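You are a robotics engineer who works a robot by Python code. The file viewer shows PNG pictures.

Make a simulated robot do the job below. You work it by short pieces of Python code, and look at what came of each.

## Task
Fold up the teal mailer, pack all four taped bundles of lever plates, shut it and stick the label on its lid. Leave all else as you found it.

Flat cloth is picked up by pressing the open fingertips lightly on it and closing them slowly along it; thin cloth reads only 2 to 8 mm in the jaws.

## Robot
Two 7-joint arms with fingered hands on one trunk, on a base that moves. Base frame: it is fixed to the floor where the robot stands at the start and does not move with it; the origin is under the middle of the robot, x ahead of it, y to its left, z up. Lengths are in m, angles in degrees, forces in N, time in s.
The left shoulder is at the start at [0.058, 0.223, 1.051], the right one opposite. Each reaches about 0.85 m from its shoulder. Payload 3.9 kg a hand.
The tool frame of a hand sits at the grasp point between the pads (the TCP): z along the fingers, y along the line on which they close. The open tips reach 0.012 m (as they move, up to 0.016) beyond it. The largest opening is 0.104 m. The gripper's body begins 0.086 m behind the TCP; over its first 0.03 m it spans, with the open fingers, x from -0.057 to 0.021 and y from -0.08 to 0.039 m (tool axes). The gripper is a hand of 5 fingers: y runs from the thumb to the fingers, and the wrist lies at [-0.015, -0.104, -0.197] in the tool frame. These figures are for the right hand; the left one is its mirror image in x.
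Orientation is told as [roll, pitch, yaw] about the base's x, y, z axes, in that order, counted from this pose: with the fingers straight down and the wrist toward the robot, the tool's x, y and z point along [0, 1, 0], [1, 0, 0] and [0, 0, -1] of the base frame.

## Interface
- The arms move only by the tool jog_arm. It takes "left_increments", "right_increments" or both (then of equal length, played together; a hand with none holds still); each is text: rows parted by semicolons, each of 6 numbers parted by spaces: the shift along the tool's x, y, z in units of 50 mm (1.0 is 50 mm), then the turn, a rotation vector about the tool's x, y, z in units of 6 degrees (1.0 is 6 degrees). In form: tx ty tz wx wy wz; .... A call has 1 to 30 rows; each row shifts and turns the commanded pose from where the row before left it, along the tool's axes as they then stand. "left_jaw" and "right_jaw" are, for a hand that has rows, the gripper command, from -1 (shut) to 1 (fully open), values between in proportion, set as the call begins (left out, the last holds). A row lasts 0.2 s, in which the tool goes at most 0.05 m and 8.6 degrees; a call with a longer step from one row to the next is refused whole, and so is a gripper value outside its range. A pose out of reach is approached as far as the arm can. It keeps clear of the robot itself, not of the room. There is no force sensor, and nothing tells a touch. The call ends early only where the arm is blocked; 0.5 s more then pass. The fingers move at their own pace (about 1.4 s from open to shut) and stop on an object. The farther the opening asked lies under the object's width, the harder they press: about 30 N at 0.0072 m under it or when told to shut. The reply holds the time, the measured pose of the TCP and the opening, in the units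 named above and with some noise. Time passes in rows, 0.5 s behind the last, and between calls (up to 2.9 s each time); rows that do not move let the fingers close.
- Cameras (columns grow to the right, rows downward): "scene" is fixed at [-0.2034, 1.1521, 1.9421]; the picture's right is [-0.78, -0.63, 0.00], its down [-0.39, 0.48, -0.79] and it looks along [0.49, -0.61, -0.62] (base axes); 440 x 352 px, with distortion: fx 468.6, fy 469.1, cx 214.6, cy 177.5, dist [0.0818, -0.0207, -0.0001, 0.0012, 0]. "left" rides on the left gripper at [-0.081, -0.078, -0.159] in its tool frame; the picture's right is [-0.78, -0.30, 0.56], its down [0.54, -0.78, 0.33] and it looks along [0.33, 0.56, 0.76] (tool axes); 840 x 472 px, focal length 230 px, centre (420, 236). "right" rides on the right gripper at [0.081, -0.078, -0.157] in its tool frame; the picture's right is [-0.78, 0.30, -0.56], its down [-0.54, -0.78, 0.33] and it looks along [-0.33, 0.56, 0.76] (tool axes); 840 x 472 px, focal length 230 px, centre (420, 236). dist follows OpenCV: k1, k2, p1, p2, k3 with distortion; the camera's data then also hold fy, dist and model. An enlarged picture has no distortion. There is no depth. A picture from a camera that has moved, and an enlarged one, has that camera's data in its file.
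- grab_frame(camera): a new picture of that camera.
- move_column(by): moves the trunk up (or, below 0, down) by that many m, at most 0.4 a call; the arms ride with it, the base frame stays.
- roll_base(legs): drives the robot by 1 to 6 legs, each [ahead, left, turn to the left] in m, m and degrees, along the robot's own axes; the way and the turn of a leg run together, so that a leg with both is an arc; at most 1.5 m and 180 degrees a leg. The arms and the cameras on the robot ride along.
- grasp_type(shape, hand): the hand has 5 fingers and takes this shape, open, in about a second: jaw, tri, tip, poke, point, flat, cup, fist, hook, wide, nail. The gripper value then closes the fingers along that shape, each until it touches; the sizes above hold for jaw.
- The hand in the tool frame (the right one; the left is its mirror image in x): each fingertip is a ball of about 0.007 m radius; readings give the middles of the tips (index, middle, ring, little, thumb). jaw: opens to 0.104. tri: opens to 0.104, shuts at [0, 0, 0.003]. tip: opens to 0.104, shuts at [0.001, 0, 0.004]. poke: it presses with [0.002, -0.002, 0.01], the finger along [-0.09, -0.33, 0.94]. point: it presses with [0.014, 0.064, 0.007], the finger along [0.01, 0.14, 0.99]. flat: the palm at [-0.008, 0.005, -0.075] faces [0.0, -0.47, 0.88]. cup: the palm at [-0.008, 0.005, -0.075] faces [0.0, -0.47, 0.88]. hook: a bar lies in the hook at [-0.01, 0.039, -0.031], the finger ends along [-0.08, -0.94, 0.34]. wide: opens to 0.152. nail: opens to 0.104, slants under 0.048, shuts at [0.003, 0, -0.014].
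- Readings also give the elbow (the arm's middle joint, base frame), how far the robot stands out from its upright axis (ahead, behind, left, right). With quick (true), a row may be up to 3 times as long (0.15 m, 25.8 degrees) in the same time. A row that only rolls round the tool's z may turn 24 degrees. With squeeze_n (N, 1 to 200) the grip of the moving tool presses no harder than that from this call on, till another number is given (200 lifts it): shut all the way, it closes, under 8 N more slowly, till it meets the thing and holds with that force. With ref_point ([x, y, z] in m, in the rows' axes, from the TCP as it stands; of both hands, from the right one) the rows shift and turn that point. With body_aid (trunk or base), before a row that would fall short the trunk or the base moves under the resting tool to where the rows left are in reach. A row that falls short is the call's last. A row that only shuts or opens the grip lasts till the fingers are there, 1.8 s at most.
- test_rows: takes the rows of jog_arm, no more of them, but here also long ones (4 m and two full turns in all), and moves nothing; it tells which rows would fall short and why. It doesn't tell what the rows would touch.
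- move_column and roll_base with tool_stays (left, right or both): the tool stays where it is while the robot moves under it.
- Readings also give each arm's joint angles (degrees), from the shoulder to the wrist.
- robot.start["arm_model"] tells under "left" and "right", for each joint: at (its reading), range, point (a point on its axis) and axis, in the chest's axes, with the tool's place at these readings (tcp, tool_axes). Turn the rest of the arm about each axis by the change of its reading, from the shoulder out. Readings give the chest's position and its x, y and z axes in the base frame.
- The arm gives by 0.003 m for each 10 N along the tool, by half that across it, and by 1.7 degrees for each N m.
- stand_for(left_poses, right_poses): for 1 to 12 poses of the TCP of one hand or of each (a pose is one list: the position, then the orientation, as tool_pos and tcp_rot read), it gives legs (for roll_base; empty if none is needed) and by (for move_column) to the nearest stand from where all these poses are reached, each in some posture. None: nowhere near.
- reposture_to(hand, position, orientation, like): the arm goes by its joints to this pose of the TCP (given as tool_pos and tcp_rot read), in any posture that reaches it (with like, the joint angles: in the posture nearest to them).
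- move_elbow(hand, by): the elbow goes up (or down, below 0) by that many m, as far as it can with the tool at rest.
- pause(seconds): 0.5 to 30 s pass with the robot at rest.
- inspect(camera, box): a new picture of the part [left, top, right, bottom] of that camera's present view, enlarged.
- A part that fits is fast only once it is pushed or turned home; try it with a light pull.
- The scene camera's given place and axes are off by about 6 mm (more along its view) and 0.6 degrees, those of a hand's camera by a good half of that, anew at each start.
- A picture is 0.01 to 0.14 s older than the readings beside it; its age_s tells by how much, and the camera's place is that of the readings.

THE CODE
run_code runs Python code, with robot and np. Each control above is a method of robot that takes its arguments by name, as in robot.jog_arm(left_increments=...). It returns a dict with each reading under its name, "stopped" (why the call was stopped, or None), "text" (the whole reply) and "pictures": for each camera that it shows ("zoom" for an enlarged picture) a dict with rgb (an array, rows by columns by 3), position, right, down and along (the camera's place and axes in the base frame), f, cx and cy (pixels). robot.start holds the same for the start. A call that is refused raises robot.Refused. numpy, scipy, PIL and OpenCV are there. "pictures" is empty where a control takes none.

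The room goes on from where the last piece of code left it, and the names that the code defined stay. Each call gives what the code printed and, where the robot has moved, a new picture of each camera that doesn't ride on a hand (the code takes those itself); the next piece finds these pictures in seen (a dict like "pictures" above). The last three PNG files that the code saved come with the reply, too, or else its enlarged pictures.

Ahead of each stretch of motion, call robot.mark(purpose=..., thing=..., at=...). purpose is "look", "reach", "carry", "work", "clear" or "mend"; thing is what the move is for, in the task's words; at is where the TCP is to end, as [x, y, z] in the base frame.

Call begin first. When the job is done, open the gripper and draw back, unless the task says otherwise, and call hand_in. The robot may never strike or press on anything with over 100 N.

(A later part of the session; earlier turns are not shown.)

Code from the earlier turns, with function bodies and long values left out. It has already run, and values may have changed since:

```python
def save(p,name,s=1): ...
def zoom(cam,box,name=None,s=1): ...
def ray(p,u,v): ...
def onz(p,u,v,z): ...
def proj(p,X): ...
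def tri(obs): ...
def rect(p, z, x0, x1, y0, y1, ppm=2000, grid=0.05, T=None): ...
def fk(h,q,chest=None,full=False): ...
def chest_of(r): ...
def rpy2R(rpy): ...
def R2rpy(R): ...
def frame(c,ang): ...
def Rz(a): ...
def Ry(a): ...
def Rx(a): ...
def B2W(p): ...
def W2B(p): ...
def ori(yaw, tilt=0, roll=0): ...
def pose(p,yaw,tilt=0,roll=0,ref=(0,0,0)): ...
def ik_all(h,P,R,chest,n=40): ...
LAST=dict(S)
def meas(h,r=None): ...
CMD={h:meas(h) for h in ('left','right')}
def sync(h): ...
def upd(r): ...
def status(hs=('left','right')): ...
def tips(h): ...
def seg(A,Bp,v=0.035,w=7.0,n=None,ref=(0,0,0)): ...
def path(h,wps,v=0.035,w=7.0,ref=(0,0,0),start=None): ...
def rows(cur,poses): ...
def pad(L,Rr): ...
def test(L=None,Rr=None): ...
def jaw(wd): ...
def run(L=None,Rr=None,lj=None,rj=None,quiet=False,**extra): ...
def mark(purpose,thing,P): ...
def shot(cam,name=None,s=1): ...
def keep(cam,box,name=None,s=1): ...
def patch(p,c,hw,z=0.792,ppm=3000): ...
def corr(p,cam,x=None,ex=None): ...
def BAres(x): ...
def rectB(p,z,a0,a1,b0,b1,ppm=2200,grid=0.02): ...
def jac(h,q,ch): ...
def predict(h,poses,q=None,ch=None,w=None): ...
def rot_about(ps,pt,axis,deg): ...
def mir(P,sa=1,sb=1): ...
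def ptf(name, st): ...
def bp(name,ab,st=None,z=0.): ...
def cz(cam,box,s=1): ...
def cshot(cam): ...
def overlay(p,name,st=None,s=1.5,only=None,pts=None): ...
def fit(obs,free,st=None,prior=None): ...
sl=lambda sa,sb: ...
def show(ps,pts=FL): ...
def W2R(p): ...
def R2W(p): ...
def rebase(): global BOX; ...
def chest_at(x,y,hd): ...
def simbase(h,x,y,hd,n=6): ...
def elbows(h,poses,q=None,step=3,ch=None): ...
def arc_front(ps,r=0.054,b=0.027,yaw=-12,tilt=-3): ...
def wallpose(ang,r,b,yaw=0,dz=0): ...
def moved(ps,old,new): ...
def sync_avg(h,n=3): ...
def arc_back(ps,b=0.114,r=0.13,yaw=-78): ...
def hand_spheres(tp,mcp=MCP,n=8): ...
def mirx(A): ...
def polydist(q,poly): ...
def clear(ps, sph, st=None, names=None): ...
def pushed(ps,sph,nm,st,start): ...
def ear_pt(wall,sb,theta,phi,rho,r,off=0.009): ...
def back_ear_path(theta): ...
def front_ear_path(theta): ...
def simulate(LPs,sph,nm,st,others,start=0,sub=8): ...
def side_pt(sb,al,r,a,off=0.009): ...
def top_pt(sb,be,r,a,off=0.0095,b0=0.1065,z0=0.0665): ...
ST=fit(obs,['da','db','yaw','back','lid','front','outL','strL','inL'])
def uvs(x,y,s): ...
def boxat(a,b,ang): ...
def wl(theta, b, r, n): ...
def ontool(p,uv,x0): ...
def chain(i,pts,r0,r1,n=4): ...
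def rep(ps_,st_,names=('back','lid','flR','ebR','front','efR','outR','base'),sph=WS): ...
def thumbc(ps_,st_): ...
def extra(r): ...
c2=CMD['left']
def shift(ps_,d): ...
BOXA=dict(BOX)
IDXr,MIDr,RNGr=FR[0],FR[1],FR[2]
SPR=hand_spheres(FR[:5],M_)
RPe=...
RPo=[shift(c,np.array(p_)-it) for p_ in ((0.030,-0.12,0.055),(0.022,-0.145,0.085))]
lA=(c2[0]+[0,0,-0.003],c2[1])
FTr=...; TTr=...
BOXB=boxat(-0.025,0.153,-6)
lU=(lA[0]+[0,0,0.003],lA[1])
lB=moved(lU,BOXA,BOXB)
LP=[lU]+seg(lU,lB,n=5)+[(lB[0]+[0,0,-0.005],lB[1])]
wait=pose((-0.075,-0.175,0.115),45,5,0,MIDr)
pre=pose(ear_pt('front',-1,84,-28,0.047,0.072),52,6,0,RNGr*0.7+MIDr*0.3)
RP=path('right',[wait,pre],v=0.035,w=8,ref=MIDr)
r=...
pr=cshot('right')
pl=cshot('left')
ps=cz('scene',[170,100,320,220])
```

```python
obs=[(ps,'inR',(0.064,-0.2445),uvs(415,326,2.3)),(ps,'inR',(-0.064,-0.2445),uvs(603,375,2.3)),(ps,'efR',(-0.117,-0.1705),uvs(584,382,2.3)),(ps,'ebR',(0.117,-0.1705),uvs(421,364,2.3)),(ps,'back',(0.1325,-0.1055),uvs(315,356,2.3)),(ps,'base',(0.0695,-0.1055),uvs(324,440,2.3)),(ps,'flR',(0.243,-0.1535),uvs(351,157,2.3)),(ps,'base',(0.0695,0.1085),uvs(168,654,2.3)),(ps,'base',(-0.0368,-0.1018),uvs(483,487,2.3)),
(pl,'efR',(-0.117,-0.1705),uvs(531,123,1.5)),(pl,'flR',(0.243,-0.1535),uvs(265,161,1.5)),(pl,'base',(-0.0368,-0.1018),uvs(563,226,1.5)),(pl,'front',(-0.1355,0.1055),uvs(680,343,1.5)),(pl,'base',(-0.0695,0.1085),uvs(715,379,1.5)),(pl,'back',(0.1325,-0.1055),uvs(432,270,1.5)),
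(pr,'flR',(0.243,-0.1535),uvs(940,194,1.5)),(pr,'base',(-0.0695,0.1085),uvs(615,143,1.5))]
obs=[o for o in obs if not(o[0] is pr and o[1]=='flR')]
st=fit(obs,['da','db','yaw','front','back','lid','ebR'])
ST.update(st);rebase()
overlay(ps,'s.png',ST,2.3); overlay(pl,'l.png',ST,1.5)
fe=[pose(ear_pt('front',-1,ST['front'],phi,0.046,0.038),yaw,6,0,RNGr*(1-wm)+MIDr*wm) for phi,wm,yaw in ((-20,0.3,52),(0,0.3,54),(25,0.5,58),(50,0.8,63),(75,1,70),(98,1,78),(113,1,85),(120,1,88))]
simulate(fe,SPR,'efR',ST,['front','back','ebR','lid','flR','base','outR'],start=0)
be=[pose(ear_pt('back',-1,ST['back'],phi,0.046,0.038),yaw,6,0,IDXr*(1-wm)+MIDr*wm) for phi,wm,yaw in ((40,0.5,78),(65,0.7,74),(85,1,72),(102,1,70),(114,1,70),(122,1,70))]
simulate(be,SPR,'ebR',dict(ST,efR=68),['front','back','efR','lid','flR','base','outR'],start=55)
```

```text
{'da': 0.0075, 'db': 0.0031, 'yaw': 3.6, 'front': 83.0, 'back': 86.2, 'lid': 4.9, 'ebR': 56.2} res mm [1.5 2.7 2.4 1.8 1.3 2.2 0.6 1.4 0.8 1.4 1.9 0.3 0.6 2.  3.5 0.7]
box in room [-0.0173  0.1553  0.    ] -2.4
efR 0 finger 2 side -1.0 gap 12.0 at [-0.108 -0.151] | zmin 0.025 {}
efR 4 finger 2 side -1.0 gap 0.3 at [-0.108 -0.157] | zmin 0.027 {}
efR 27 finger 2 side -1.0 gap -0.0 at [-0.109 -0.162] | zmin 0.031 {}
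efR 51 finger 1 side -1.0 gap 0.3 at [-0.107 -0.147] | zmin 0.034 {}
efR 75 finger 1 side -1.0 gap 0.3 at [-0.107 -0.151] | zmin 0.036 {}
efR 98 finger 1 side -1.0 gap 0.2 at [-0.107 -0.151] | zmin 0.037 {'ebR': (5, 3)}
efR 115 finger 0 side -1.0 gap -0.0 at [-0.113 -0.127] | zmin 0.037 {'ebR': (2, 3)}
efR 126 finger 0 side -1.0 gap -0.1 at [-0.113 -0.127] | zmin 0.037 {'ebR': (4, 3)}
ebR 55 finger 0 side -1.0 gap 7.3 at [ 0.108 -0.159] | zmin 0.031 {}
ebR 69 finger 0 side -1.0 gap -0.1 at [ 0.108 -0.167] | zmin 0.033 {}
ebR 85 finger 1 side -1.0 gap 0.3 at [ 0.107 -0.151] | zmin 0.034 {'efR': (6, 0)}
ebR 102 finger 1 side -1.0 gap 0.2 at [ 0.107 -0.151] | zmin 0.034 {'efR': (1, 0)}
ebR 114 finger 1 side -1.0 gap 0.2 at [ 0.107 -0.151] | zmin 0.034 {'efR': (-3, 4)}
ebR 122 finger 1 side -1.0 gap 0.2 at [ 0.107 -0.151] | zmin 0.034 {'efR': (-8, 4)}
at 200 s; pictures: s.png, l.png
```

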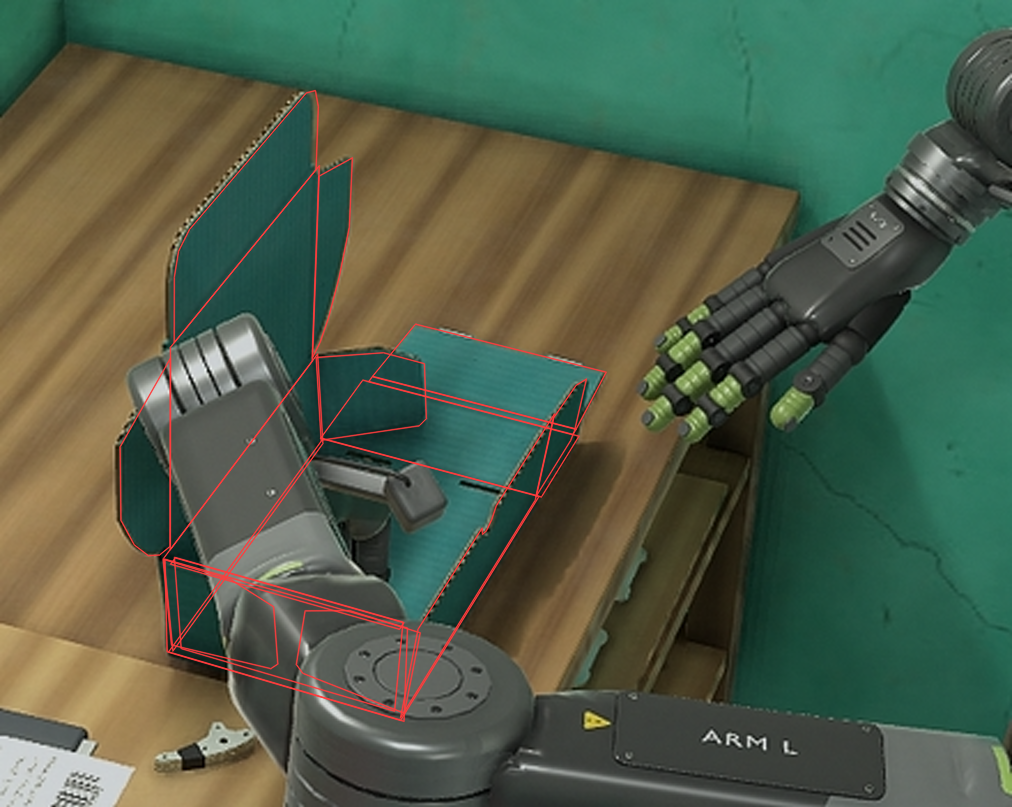

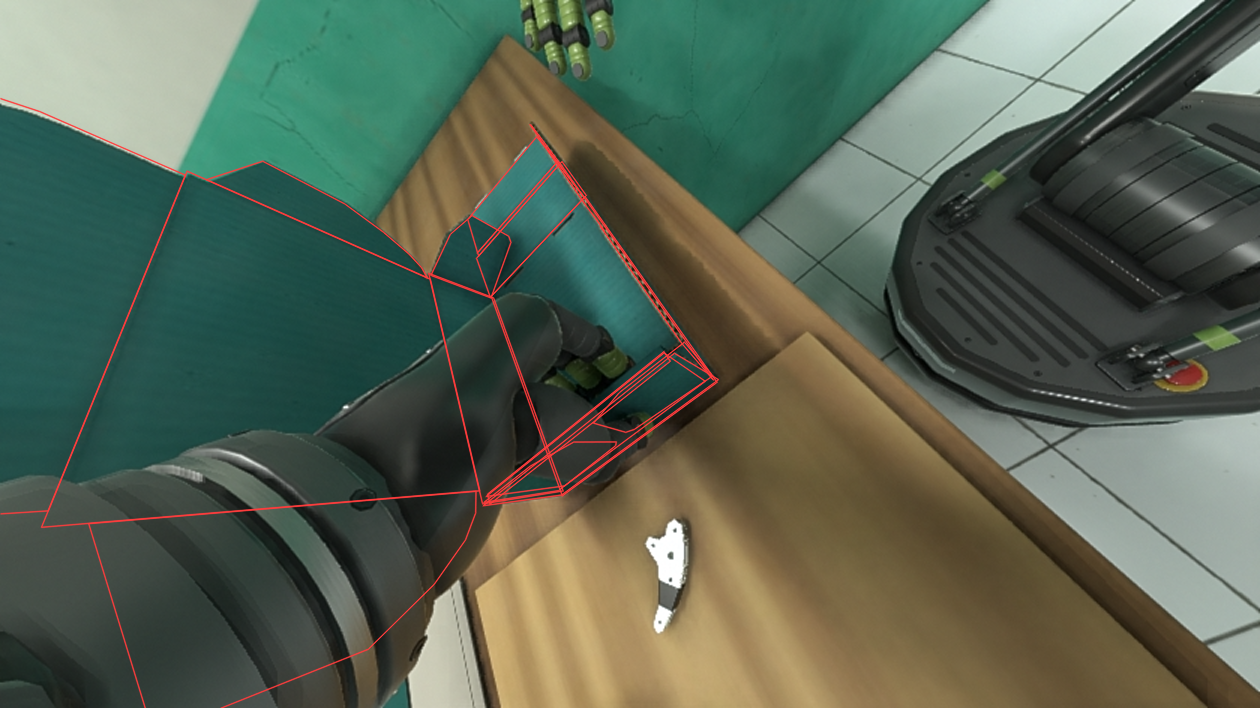

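```python
fe[-1]=pose(ear_pt('front',-1,ST['front'],118,0.046,0.038),87,6,0,MIDr)
be=[pose(ear_pt('back',-1,ST['back'],phi,0.046,0.038),yaw,6,0,IDXr*(1-wm)+MIDr*wm) for phi,wm,yaw in ((46,0.6,78),(68,0.8,75),(87,1,73),(103,1,72),(115,1,72),(123,1,72))]
RP=path('right',[fe[0]],v=0.02,ref=MIDr)+path('right',fe[1:],v=0.025,w=8.4,ref=MIDr,start=fe[0])+[fe[-1]]
RP+=path('right',[pose((-0.022,-0.128,0.04),84,6,0,MIDr),pose((-0.005,-0.159,0.04),81,6,0,MIDr),pose((0.03,-0.161,0.04),79,6,0,MIDr)]+be,v=0.036,w=8,ref=MIDr,start=RP[-1])+[be[-1]]
und0=pose((-0.095,-0.228,0.018),50,13,0,MIDr)
RP+=path('right',[pose((0.01,-0.135,0.04),70,7,0,MIDr),pose((-0.03,-0.185,0.035),62,10,0,MIDr),und0],v=0.036,w=8,ref=MIDr,start=RP[-1])
print(len(RP));elbows('right',RP,step=4)
if test(None,RP):
    mark('work','right ears of the mailer',be[-1][0])
    r=run(None,RP,rj=1);extra(r)
status(['left']);print(tips('right').round(4))
pr=cshot('right');pl=cshot('left');ps=cz('scene',[170,100,320,220])
ST.update(ebR=68,efR=68)
overlay(ps,'s.png',ST,2.3); overlay(pr,'r.png',ST,1.5); overlay(pl,'l.png',ST,1.5)
```

```text
31
r 0 [ 28.  66. -14. 120.  90. -66. -24.] elbow uvz 0.07 -0.56 0.93 wrist 0.34 -0.45 1.01
r 4 [ 40.  57. -21. 104.  91. -74. -38.] elbow uvz 0.11 -0.54 0.9 wrist 0.4 -0.48 0.99
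r 8 [ 55.  47. -28.  85.  92. -85. -53.] elbow uvz 0.19 -0.51 0.9 wrist 0.48 -0.5 1.0
r 12 [ 70.  33. -36.  61.  92. -98. -75.] elbow uvz 0.27 -0.46 0.93 wrist 0.57 -0.48 1.0
r 16 [ 80.  29. -37.  33.  88. -97. -88.] elbow uvz 0.31 -0.45 0.97 wrist 0.59 -0.55 0.99
r 20 [ 68.  34. -34.  62.  88. -89. -64.] elbow uvz 0.27 -0.46 0.92 wrist 0.56 -0.48 1.0
r 24 [ 67.  35. -33.  64.  89. -88. -63.] elbow uvz 0.26 -0.47 0.92 wrist 0.55 -0.49 0.99
r 28 [ 42.  54. -19.  86.  98. -77. -57.] elbow uvz 0.13 -0.53 0.9 wrist 0.42 -0.56 0.96
r 30 [ 20.  64.  -7.  97. 104. -64. -54.] elbow uvz 0.05 -0.55 0.92 wrist 0.35 -0.57 0.94
TEST: every row is in reach
right box [-0.1693 -0.2974 -0.0253] err mm [-2.5 -0.9 -0.3] deg [ 0.1 -0.2 -0.2] w 0.096 flat q [18.2, 65.9, -6.5, 98.8, 105.3, -62.5, -54.0] elbow u,v,z 0.04 -0.55 0.9217
stopped None t 207.7 base [0.0384, -0.0137, 8.1] chest [0.0596, -0.0125, 1.0561]
EXTRA: []
left box [-0.0231  0.1098  0.0366] err mm [-0.5  2.8  5. ] deg [-0.2  0.  -0.1] w 0.0111 jaw q [105.6, 27.6, -101.0, 76.0, 119.6, -61.8, -48.8] elbow u,v,z 0.45 0.27 1.0788
stopped None t 207.7 base [0.0384, -0.0137, 8.1] chest [0.0596, -0.0125, 1.0561]
[[-0.1219 -0.2226  0.0214]
 [-0.097  -0.2293  0.0179]
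 [-0.0884 -0.2508  0.016 ]
 [-0.0854 -0.2828  0.0281]
 [-0.1712 -0.2367  0.0337]]
at 208 s; pictures: scene, s.png, r.png, l.png
```

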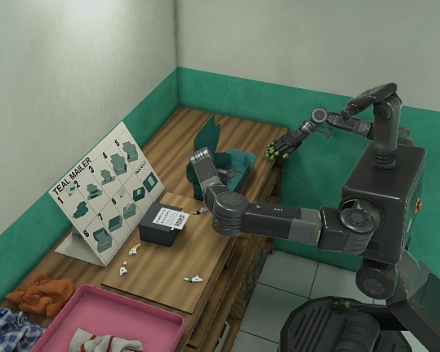

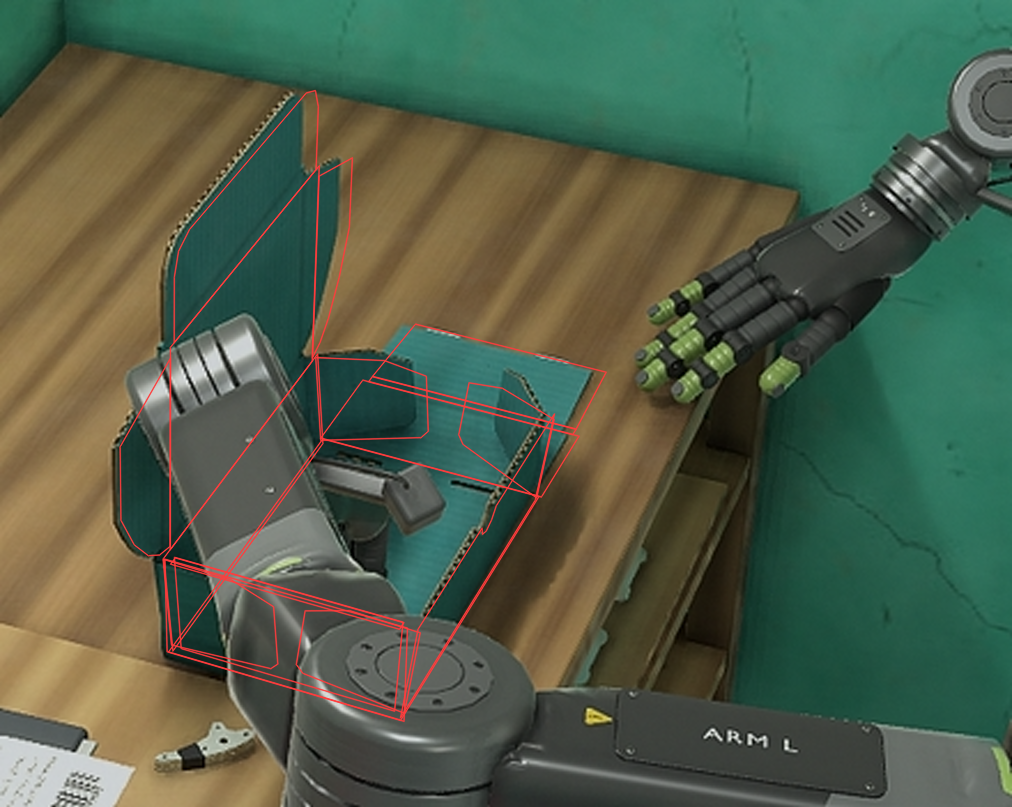

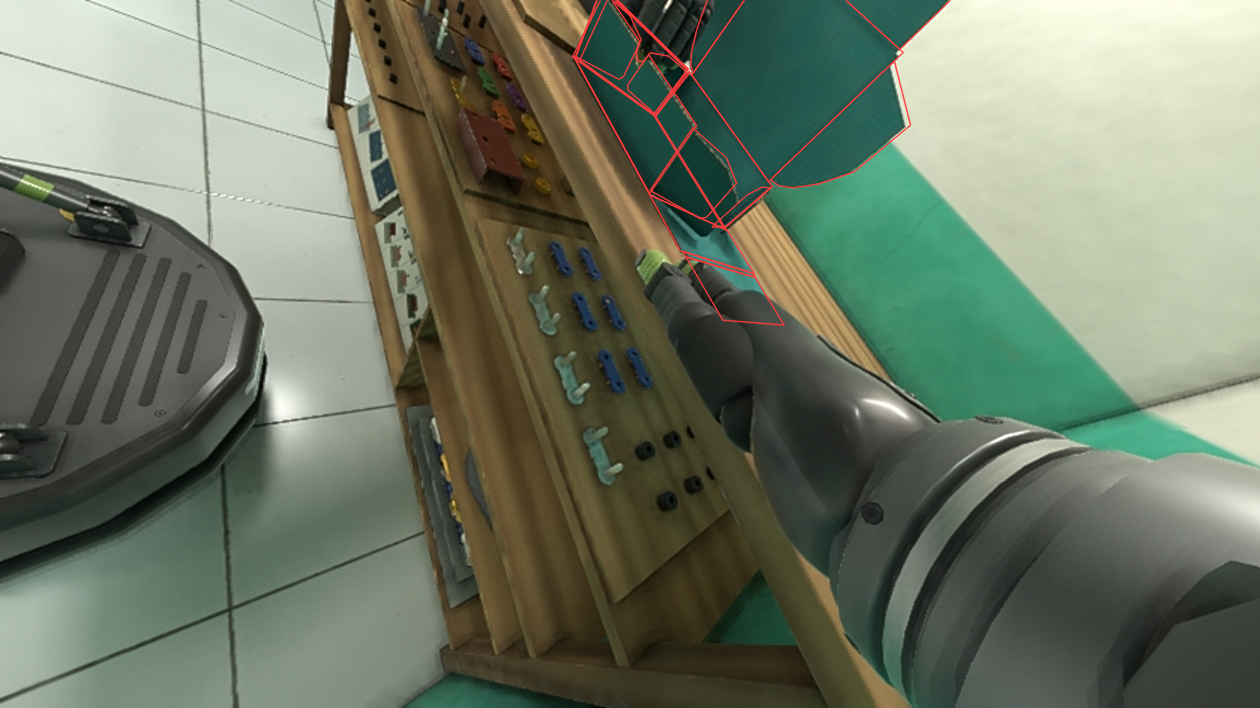

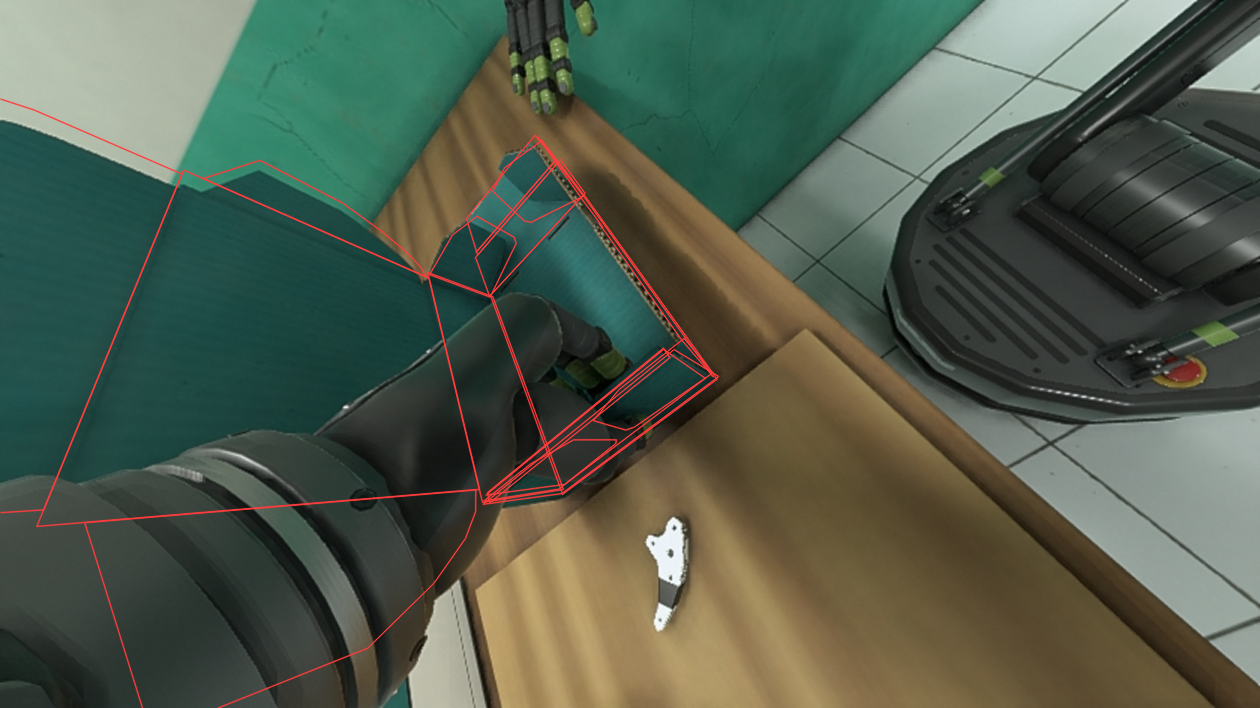

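```python
obs=[(ps,'inR',(0.064,-0.2445),uvs(402,326,2.3)),(ps,'inR',(-0.064,-0.2445),uvs(590,372,2.3)),(ps,'efR',(-0.117,-0.1705),uvs(504,371,2.3)),(ps,'ebR',(0.117,-0.1705),uvs(414,371,2.3)),(ps,'back',(0.1325,-0.1055),uvs(306,356,2.3)),(ps,'flR',(0.243,-0.1535),uvs(340,157,2.3)),(ps,'base',(0.0695,0.1085),uvs(161,659,2.3)),(ps,'base',(-0.0368,-0.1018),uvs(473,486,2.3)),
(pl,'flR',(0.243,-0.1535),uvs(259,170,1.5)),(pl,'base',(-0.0368,-0.1018),uvs(557,229,1.5)),(pl,'front',(-0.1355,0.1055),uvs(676,341,1.5)),(pl,'base',(-0.0695,0.1085),uvs(713,378,1.5)),(pl,'back',(0.1325,-0.1055),uvs(427,274,1.5)),(pl,'efR',(-0.117,-0.1705),uvs(507,155,1.5)),(pr,'base',(-0.0695,0.1085),uvs(578,58,1.5))]
st=fit(obs,['da','db','yaw','front','back','lid','ebR','efR'],dict(ST,efR=30))
ST.update(st);rebase()
fe=[pose(ear_pt('front',-1,ST['front'],phi,0.046,0.038),yaw,7,0,RNGr*(1-wm)+MIDr*wm) for phi,wm,yaw in ((18,0.8,56),(45,0.9,62),(72,1,69),(96,1,77),(112,1,84),(119,1,87))]
simulate(fe,SPR,'efR',ST,['front','back','ebR','lid','flR','base','outR'],start=int(ST['efR']))
und0=pose((-0.088,-0.228,0.016),50,13,0,MIDr)
back_=[pose((-0.036,-0.125,0.04),83,7,0,MIDr),pose((-0.044,-0.16,0.04),76,8,0,MIDr),pose((-0.06,-0.195,0.032),64,11,0,MIDr),und0]
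for p_ in path('right',back_,v=0.012,start=fe[-1],ref=MIDr): rep(p_,dict(ST,efR=66),('efR','ebR','outR','inR','front'),SPR)
```

```text
{'da': 0.0045, 'db': 0.0015, 'yaw': 1.0, 'front': 82.9, 'back': 87.4, 'lid': 3.5, 'ebR': 62.6, 'efR': 27.9} res mm [ 2.3  2.5 11.3  0.8  1.   0.1  3.3  0.5  2.9  0.6  1.1  2.4  4.   5.   3.4]
box in room [-0.0126  0.1566  0.    ] -1.5
efR 27 finger 2 side -1.0 gap 5.0 at [-0.109 -0.167] | zmin 0.031 {}
efR 45 finger 1 side -1.0 gap 0.1 at [-0.107 -0.149] | zmin 0.034 {}
efR 72 finger 1 side -1.0 gap 0.3 at [-0.107 -0.151] | zmin 0.036 {}
efR 96 finger 1 side -1.0 gap 0.2 at [-0.107 -0.151] | zmin 0.037 {'ebR': (10, 3)}
efR 114 finger 0 side -1.0 gap 0.0 at [-0.113 -0.127] | zmin 0.037 {'ebR': (-5, 3)}
efR 125 finger 0 side -1.0 gap -0.1 at [-0.113 -0.127] | zmin 0.037 {'ebR': (0, 3)}
zmin 0.035 {'efR': (np.float64(-8.3), 1, -1), 'ebR': (np.float64(-2.6), 3, -1)}
zmin 0.034 {'efR': (np.float64(-7.3), 1, -1), 'ebR': (np.float64(9.1), 3, -1)}
zmin 0.033 {'efR': (np.float64(-6.4), 1, -1)}
zmin 0.033 {'efR': (np.float64(2.4), 1, -1)}
zmin 0.033 {'efR': (np.float64(11.2), 1, -1)}
zmin 0.033 {}
zmin 0.033 {}
zmin 0.031 {}
zmin 0.029 {}
zmin 0.027 {}
zmin 0.025 {}
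zmin 0.021 {}
zmin 0.018 {}
zmin 0.015 {}
zmin 0.012 {}
zmin 0.009 {}
at 208 s; pictures: none, as the robot has not moved
```

```python
fe[0]=pose(ear_pt('front',-1,ST['front'],12,0.046,0.038),55,7,0,RNGr*0.2+MIDr*0.8)
RP=path('right',fe,v=0.028,w=8.4,ref=MIDr)+[fe[-1]]
RP+=path('right',back_,v=0.036,w=8.4,ref=MIDr,start=RP[-1])
print(len(RP))
if test(None,RP):
    mark('mend','right front ear of the mailer',fe[-1][0])
    r=run(None,RP,rj=1);extra(r)
status(['left']);print(tips('right').round(4))
pr=cshot('right');pl=cshot('left');ps=cz('scene',[170,100,320,220])
ST.update(efR=65)
overlay(ps,'s.png',ST,2.3); overlay(pr,'r.png',ST,1.5); overlay(pl,'l.png',ST,1.5)
```

```text
18
TEST: every row is in reach
right box [-0.1617 -0.2974 -0.0262] err mm [-1.8 -0.9  0.8] deg [ 0.2 -0.1  0.2] w 0.0 flat q [25.5, 63.7, -11.7, 94.5, 104.8, -65.1, -55.6] elbow u,v,z 0.07 -0.56 0.9129
stopped None t 211.9 base [0.0384, -0.0137, 8.1] chest [0.0599, -0.0122, 1.056]
EXTRA: []
left box [-0.0258  0.1089  0.0366] err mm [-0.5  2.9  5. ] deg [-0.3  0.   0. ] w 0.0107 jaw q [105.7, 27.7, -100.9, 76.1, 119.6, -61.8, -48.7] elbow u,v,z 0.45 0.27 1.0788
stopped None t 211.9 base [0.0384, -0.0137, 8.1] chest [0.0599, -0.0122, 1.056]
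[[-0.1139 -0.2214  0.0205]
 [-0.0899 -0.2291  0.0174]
 [-0.081  -0.2504  0.015 ]
 [-0.0785 -0.2829  0.0261]
 [-0.1638 -0.2368  0.0329]]
at 212 s; pictures: scene, s.png, r.png, l.png
```

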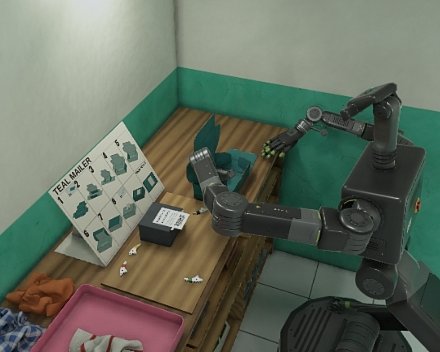

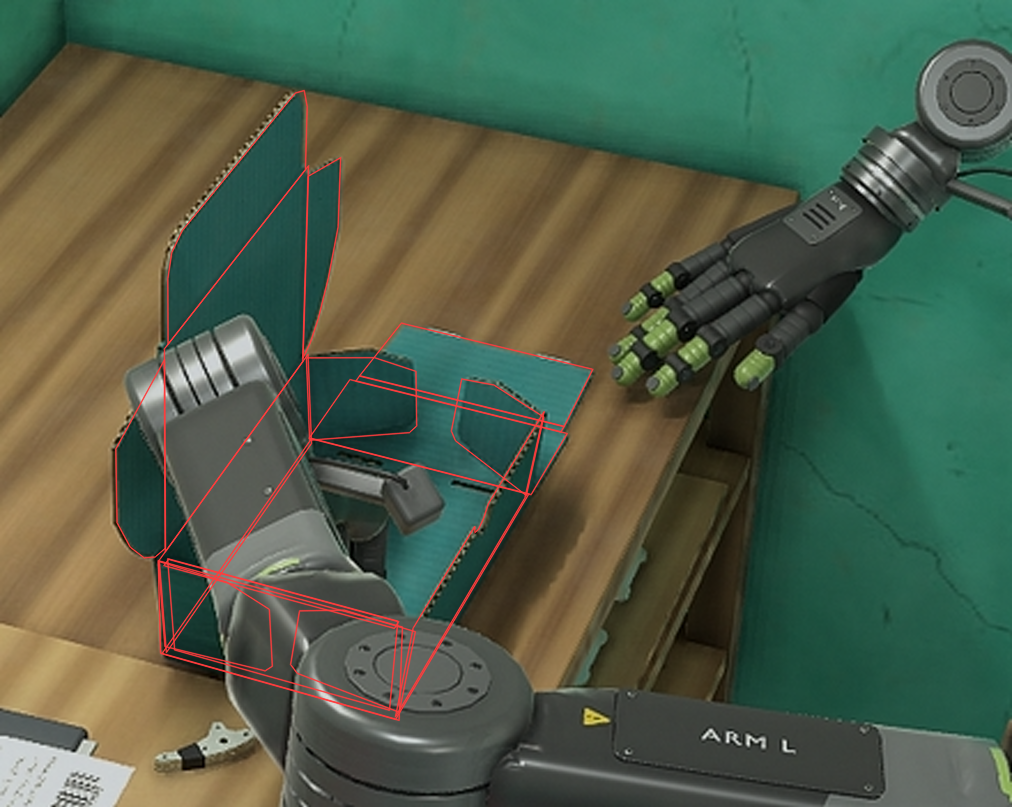

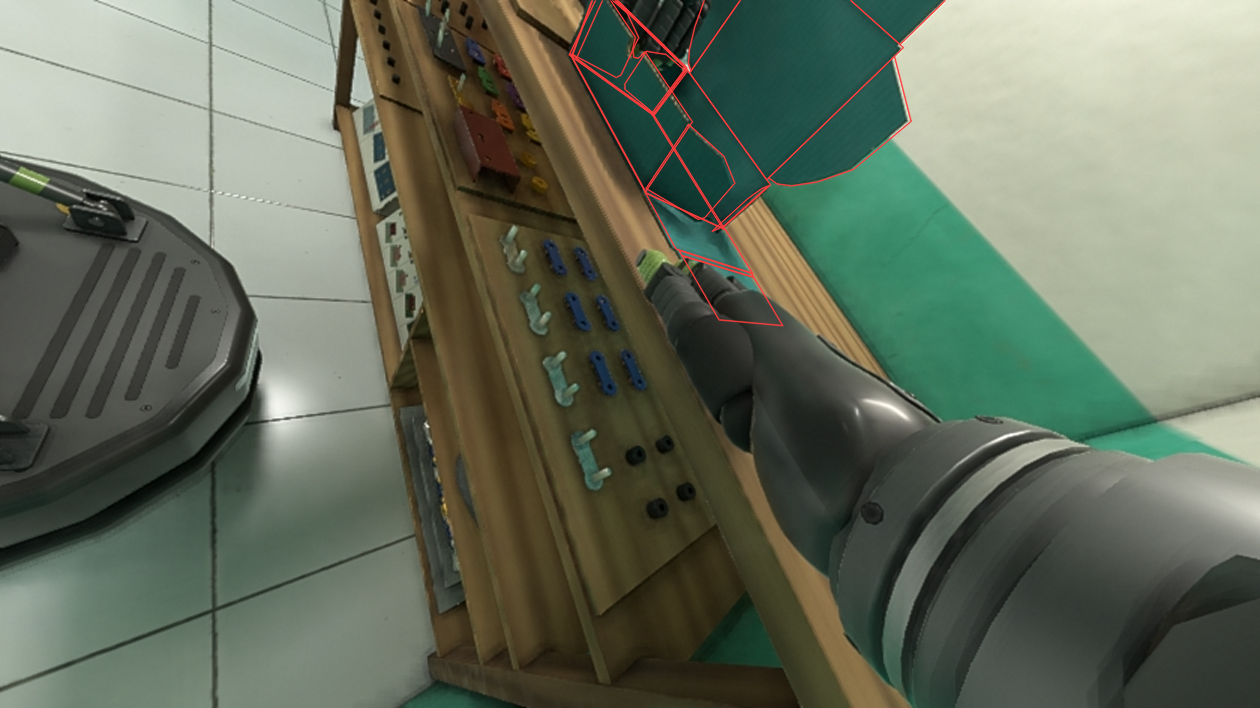

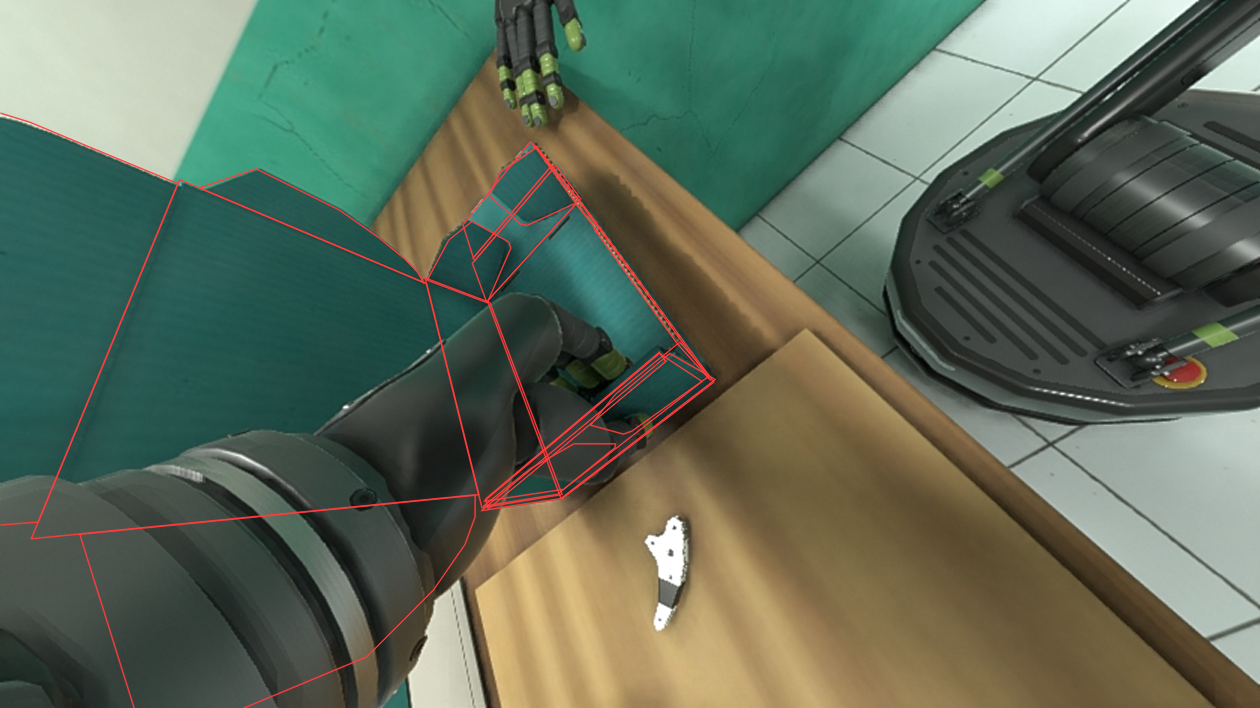

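```python
l0=CMD['left']
LP=[rot_about(l0,(0,0.1097,0),(1,0,0),-d_) for d_ in (2.5,5,7.5,9.5)]
if test(LP):
    mark('work','teal mailer, tipped to lift its right wall',LP[-1][0])
    r=run(LP);extra(r)
pr=cshot('right');pl=cshot('left');ps=cz('scene',[170,100,320,220])
st=dict(ST,roll=-8,dz=0.1097*np.sin(np.radians(8)))
overlay(ps,'s.png',st,2.3); overlay(pr,'r.png',st,1.5); overlay(pl,'l.png',st,1.5)
```

```text
TEST: every row is in reach
left box [-0.0265  0.1134  0.0358] err mm [-1.2  2.1  4. ] deg [ 0.  -0.1  0.1] w 0.0104 jaw q [101.2, 33.5, -96.2, 79.3, 122.5, -57.4, -54.3] elbow u,v,z 0.43 0.3 1.0549
stopped None t 213.1 base [0.0384, -0.0137, 8.1] chest [0.0603, -0.012, 1.0559]
EXTRA: []
at 213 s; pictures: scene, s.png, r.png, l.png
```

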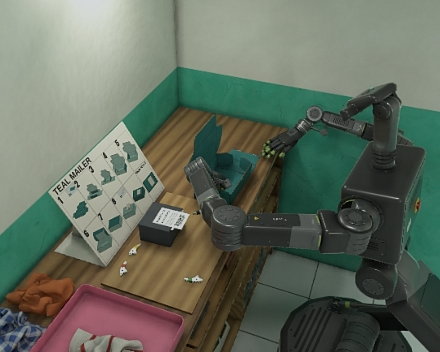

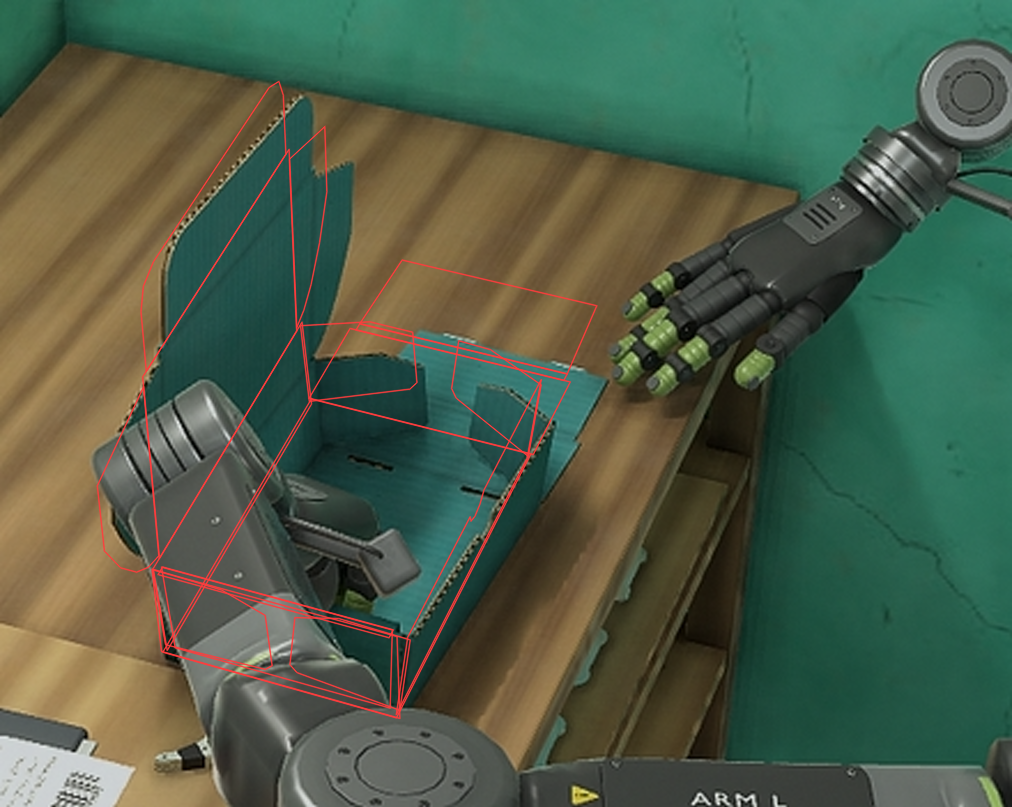

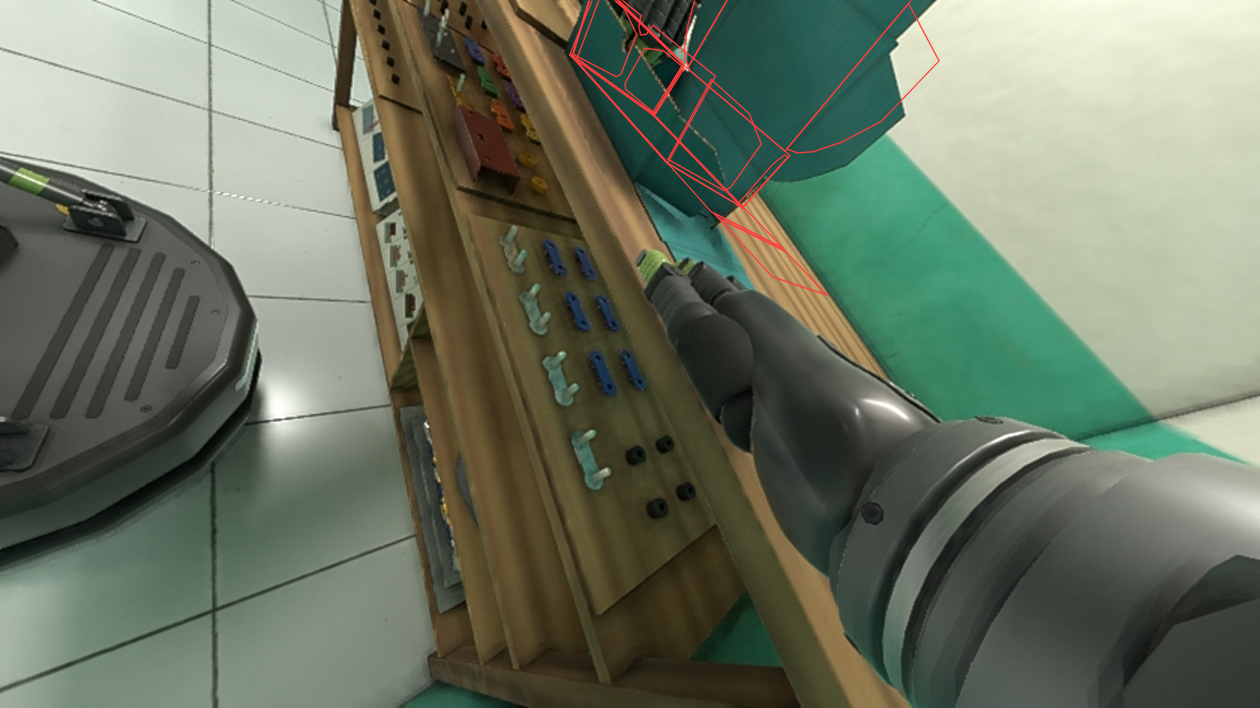

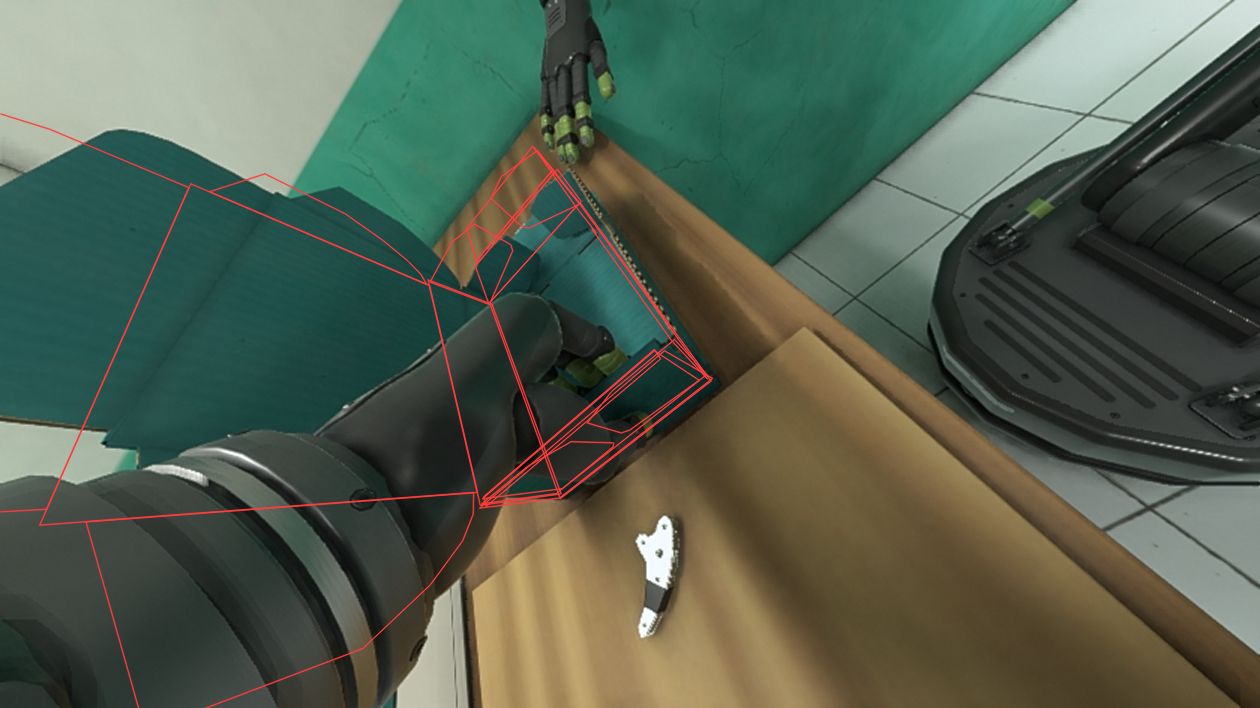

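```python
obs=[(ps,'inR',(0.064,-0.2445),uvs(417,331,2.3)),(ps,'inR',(-0.064,-0.2445),uvs(606,380,2.3)),(ps,'efR',(-0.117,-0.1705),uvs(478,386,2.3)),(ps,'ebR',(0.117,-0.1705),uvs(425,370,2.3)),(ps,'back',(0.1325,-0.1055),uvs(316,360,2.3)),(ps,'flR',(0.243,-0.1535),uvs(352,162,2.3)),(ps,'base',(0.0368,-0.1018),uvs(371,463,2.3)),(ps,'base',(-0.0368,-0.1018),uvs(483,492,2.3)),(ps,'front',(-0.1355,0.1055),uvs(412,636,2.3)),(ps,'front',(-0.1325,-0.1055),uvs(554,422,2.3)),
(pl,'flR',(0.243,-0.1535),uvs(339,187,1.5)),(pl,'base',(-0.0368,-0.1018),uvs(587,247,1.5)),(pl,'base',(-0.0695,0.1085),uvs(719,385,1.5)),(pr,'base',(-0.0695,0.1085),uvs(566,49,1.5))]
st=fit(obs,['da','db','yaw','front','back','lid','ebR','efR'])
ST.update(st);rebase()
l1=(CMD['left'][0]+[0,0,0.003],CMD['left'][1])
LP=[rot_about(l1,(0.0705,0,0),(0,1,0),d_) for d_ in (3,7,11,14.5,17)]
elbows('left',LP)
if test(LP):
    mark('work','teal mailer, tipped to lift its right wall',LP[-1][0])
    r=run(LP);extra(r)
pr=cshot('right');pl=cshot('left');ps=cz('scene',[170,100,320,220])
st=dict(ST,pitch=-16,dz=0.0705*np.sin(np.radians(16)),da=0.003)
overlay(ps,'s.png',st,2.3); overlay(pr,'r.png',st,1.5); overlay(pl,'l.png',st,1.5)
```

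```text
{'da': -0.0058, 'db': 0.0038, 'yaw': -1.5, 'front': 83.4, 'back': 85.1, 'lid': 6.6, 'ebR': 59.3, 'efR': 61.6} res mm [1.4 1.8 1.1 0.5 0.5 0.4 1.5 1.5 0.6 1.3 3.  2.  0.9 0.3]
box in room [-0.0183  0.1606  0.    ] -3.0
l 0 [101.  31. -95.  74. 125. -61. -56.] elbow uvz 0.44 0.29 1.05 wrist 0.64 0.06 1.03
l 3 [100.  24. -93.  57. 134. -76. -58.] elbow uvz 0.45 0.25 1.05 wrist 0.69 0.06 1.04
l 4 [100.  22. -93.  52. 135. -79. -58.] elbow uvz 0.45 0.24 1.05 wrist 0.7 0.06 1.04
TEST: every row is in reach
left box [-0.0099  0.1089  0.0616] err mm [-1.8  2.1  1.2] deg [-0.2 -0.   0.1] w 0.0105 jaw q [100.0, 23.1, -93.5, 54.0, 135.3, -78.3, -58.2] elbow u,v,z 0.45 0.24 1.0502
stopped None t 214.5 base [0.0384, -0.0137, 8.1] chest [0.0599, -0.0114, 1.0577]
EXTRA: []
at 215 s; pictures: scene, s.png, r.png, l.png
```

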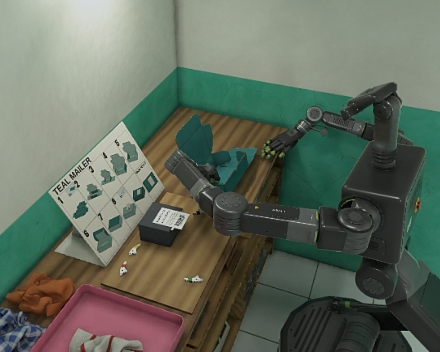

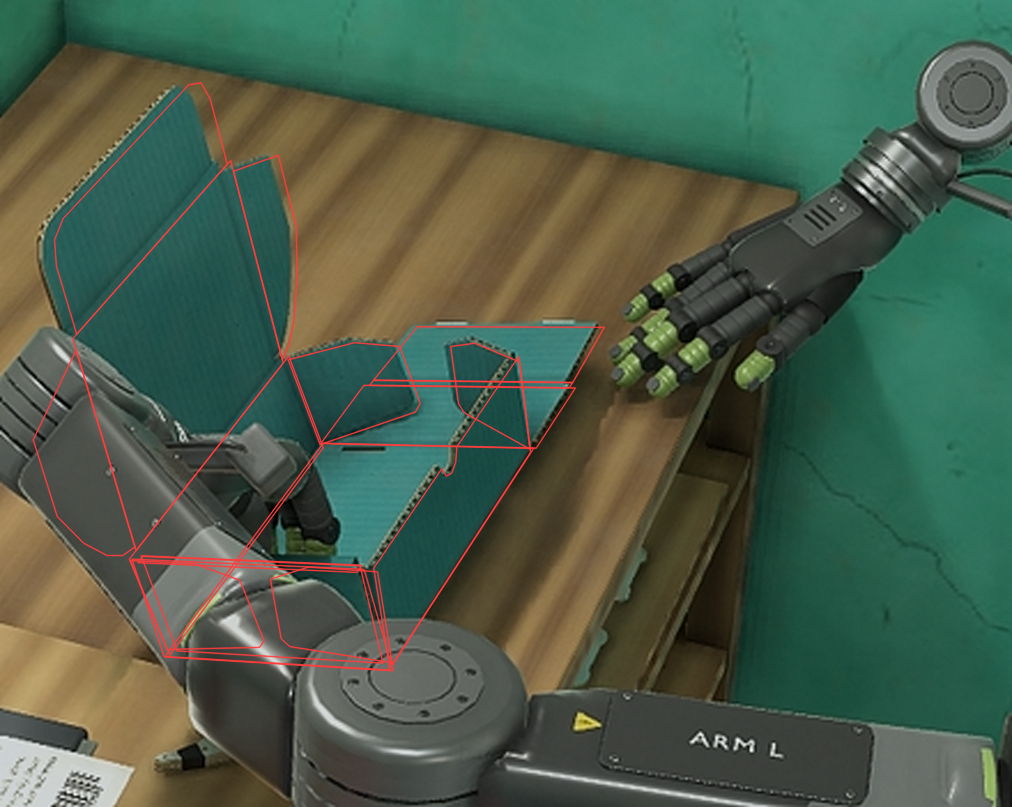

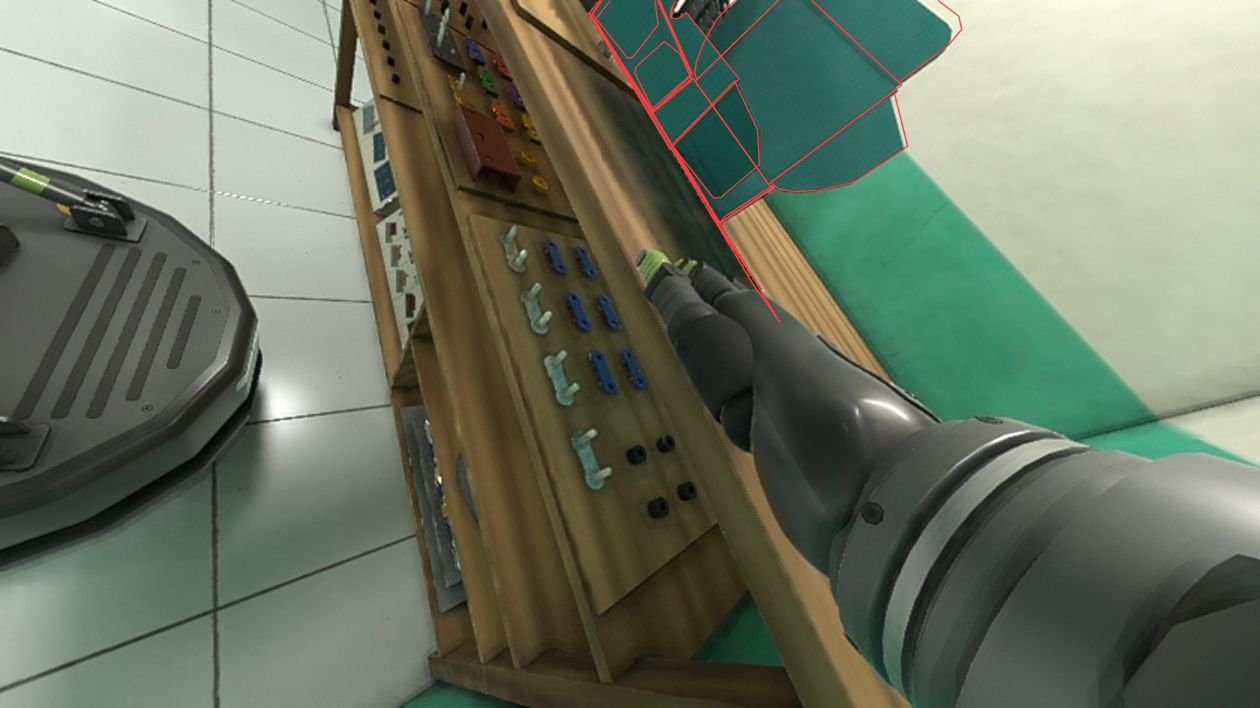

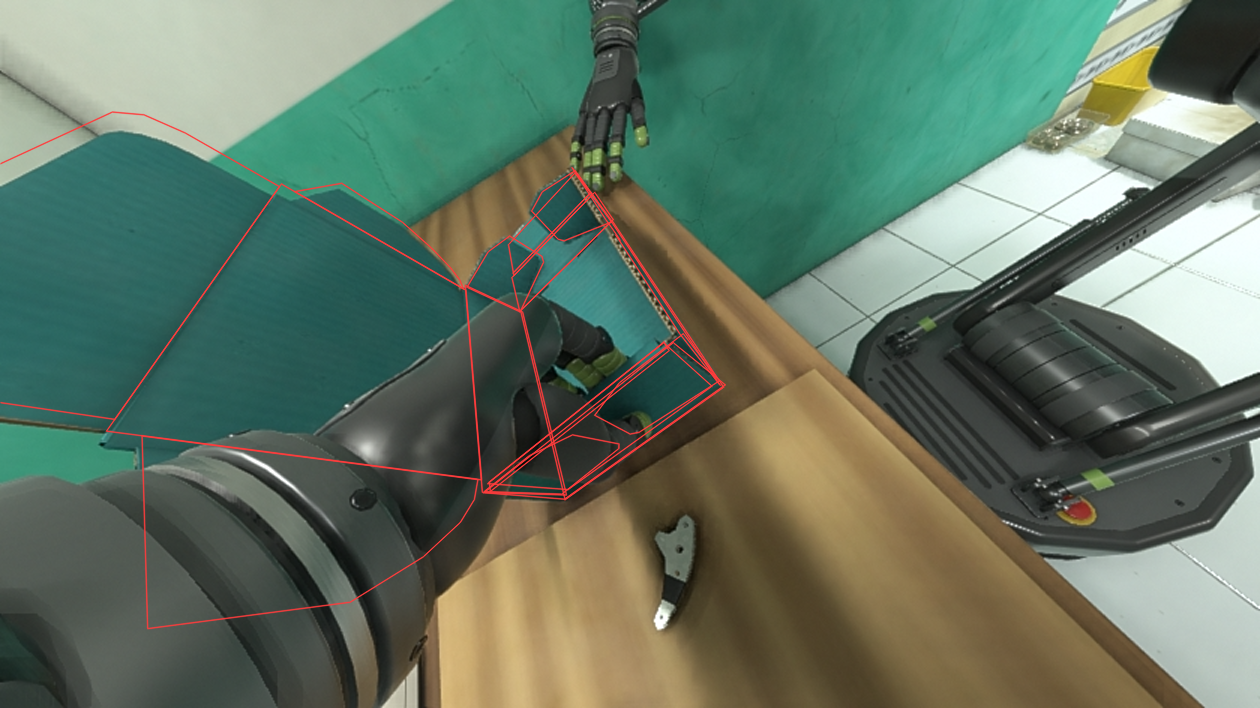

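```python
SP=dict(ST,pitch=-17,dz=0.0705*np.sin(np.radians(17)),da=0.003)
u1=pose((-0.06,-0.228,0.013),52,16,0,MIDr);u2=pose((-0.033,-0.218,0.0125),54,16,0,MIDr)
RP=path('right',[u1,u2],v=0.016,ref=MIDr)
for p_ in RP: rep(p_,SP,('inR','strR','outR'),SPR)
LP=[CMD['left']]*len(RP)+[rot_about(l1,(0.0705,0,0),(0,1,0),d_) for d_ in (14,10,6,2.5,0)]
elbows('right',RP)
if test(LP,RP):
    mark('reach','right side wall of the mailer',RP[-1][0])
    r=run(LP,RP,rj=1);extra(r)
print(tips('right').round(4))
pr=cshot('right');pl=cshot('left');ps=cz('scene',[170,100,320,220])
st=dict(ST,outR=8,strR=4,inR=4)
overlay(ps,'s.png',st,2.3); overlay(pr,'r.png',st,1.5); overlay(pl,'l.png',st,1.5)
```

```text
zmin 0.007 {}
zmin 0.006 {}
zmin 0.005 {'inR': (np.float64(7.6), 2, -1)}
zmin 0.005 {'inR': (np.float64(2.4), 1, -1)}
r 0 [ 28.  61. -13.  91. 104. -66. -57.] elbow uvz 0.08 -0.55 0.9 wrist 0.38 -0.57 0.93
r 3 [ 38.  54. -19.  83. 102. -70. -60.] elbow uvz 0.12 -0.53 0.89 wrist 0.42 -0.57 0.93
TEST: every row is in reach
left box [-0.0244  0.1083  0.0362] err mm [-2.1  1.4  1.4] deg [-0.1  0.  -0.1] w 0.0102 jaw q [101.7, 33.2, -97.1, 79.0, 123.4, -57.1, -54.8] elbow u,v,z 0.44 0.3 1.0584
right box [-0.0982 -0.2898 -0.0347] err mm [ 0.3 -0.4  0.9] deg [0.1 0.  0.1] w 0.0 flat q [37.6, 54.4, -18.0, 84.0, 101.5, -69.6, -59.6] elbow u,v,z 0.11 -0.53 0.8821
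stopped None t 216.8 base [0.0384, -0.0137, 8.1] chest [0.0605, -0.0115, 1.0572]
EXTRA: []
[[-0.0571 -0.2127  0.0164]
 [-0.0315 -0.2175  0.0142]
 [-0.0222 -0.2391  0.0109]
 [-0.0177 -0.2719  0.0207]
 [-0.1062 -0.232   0.0267]]
at 217 s; pictures: scene, s.png, r.png, l.png
```

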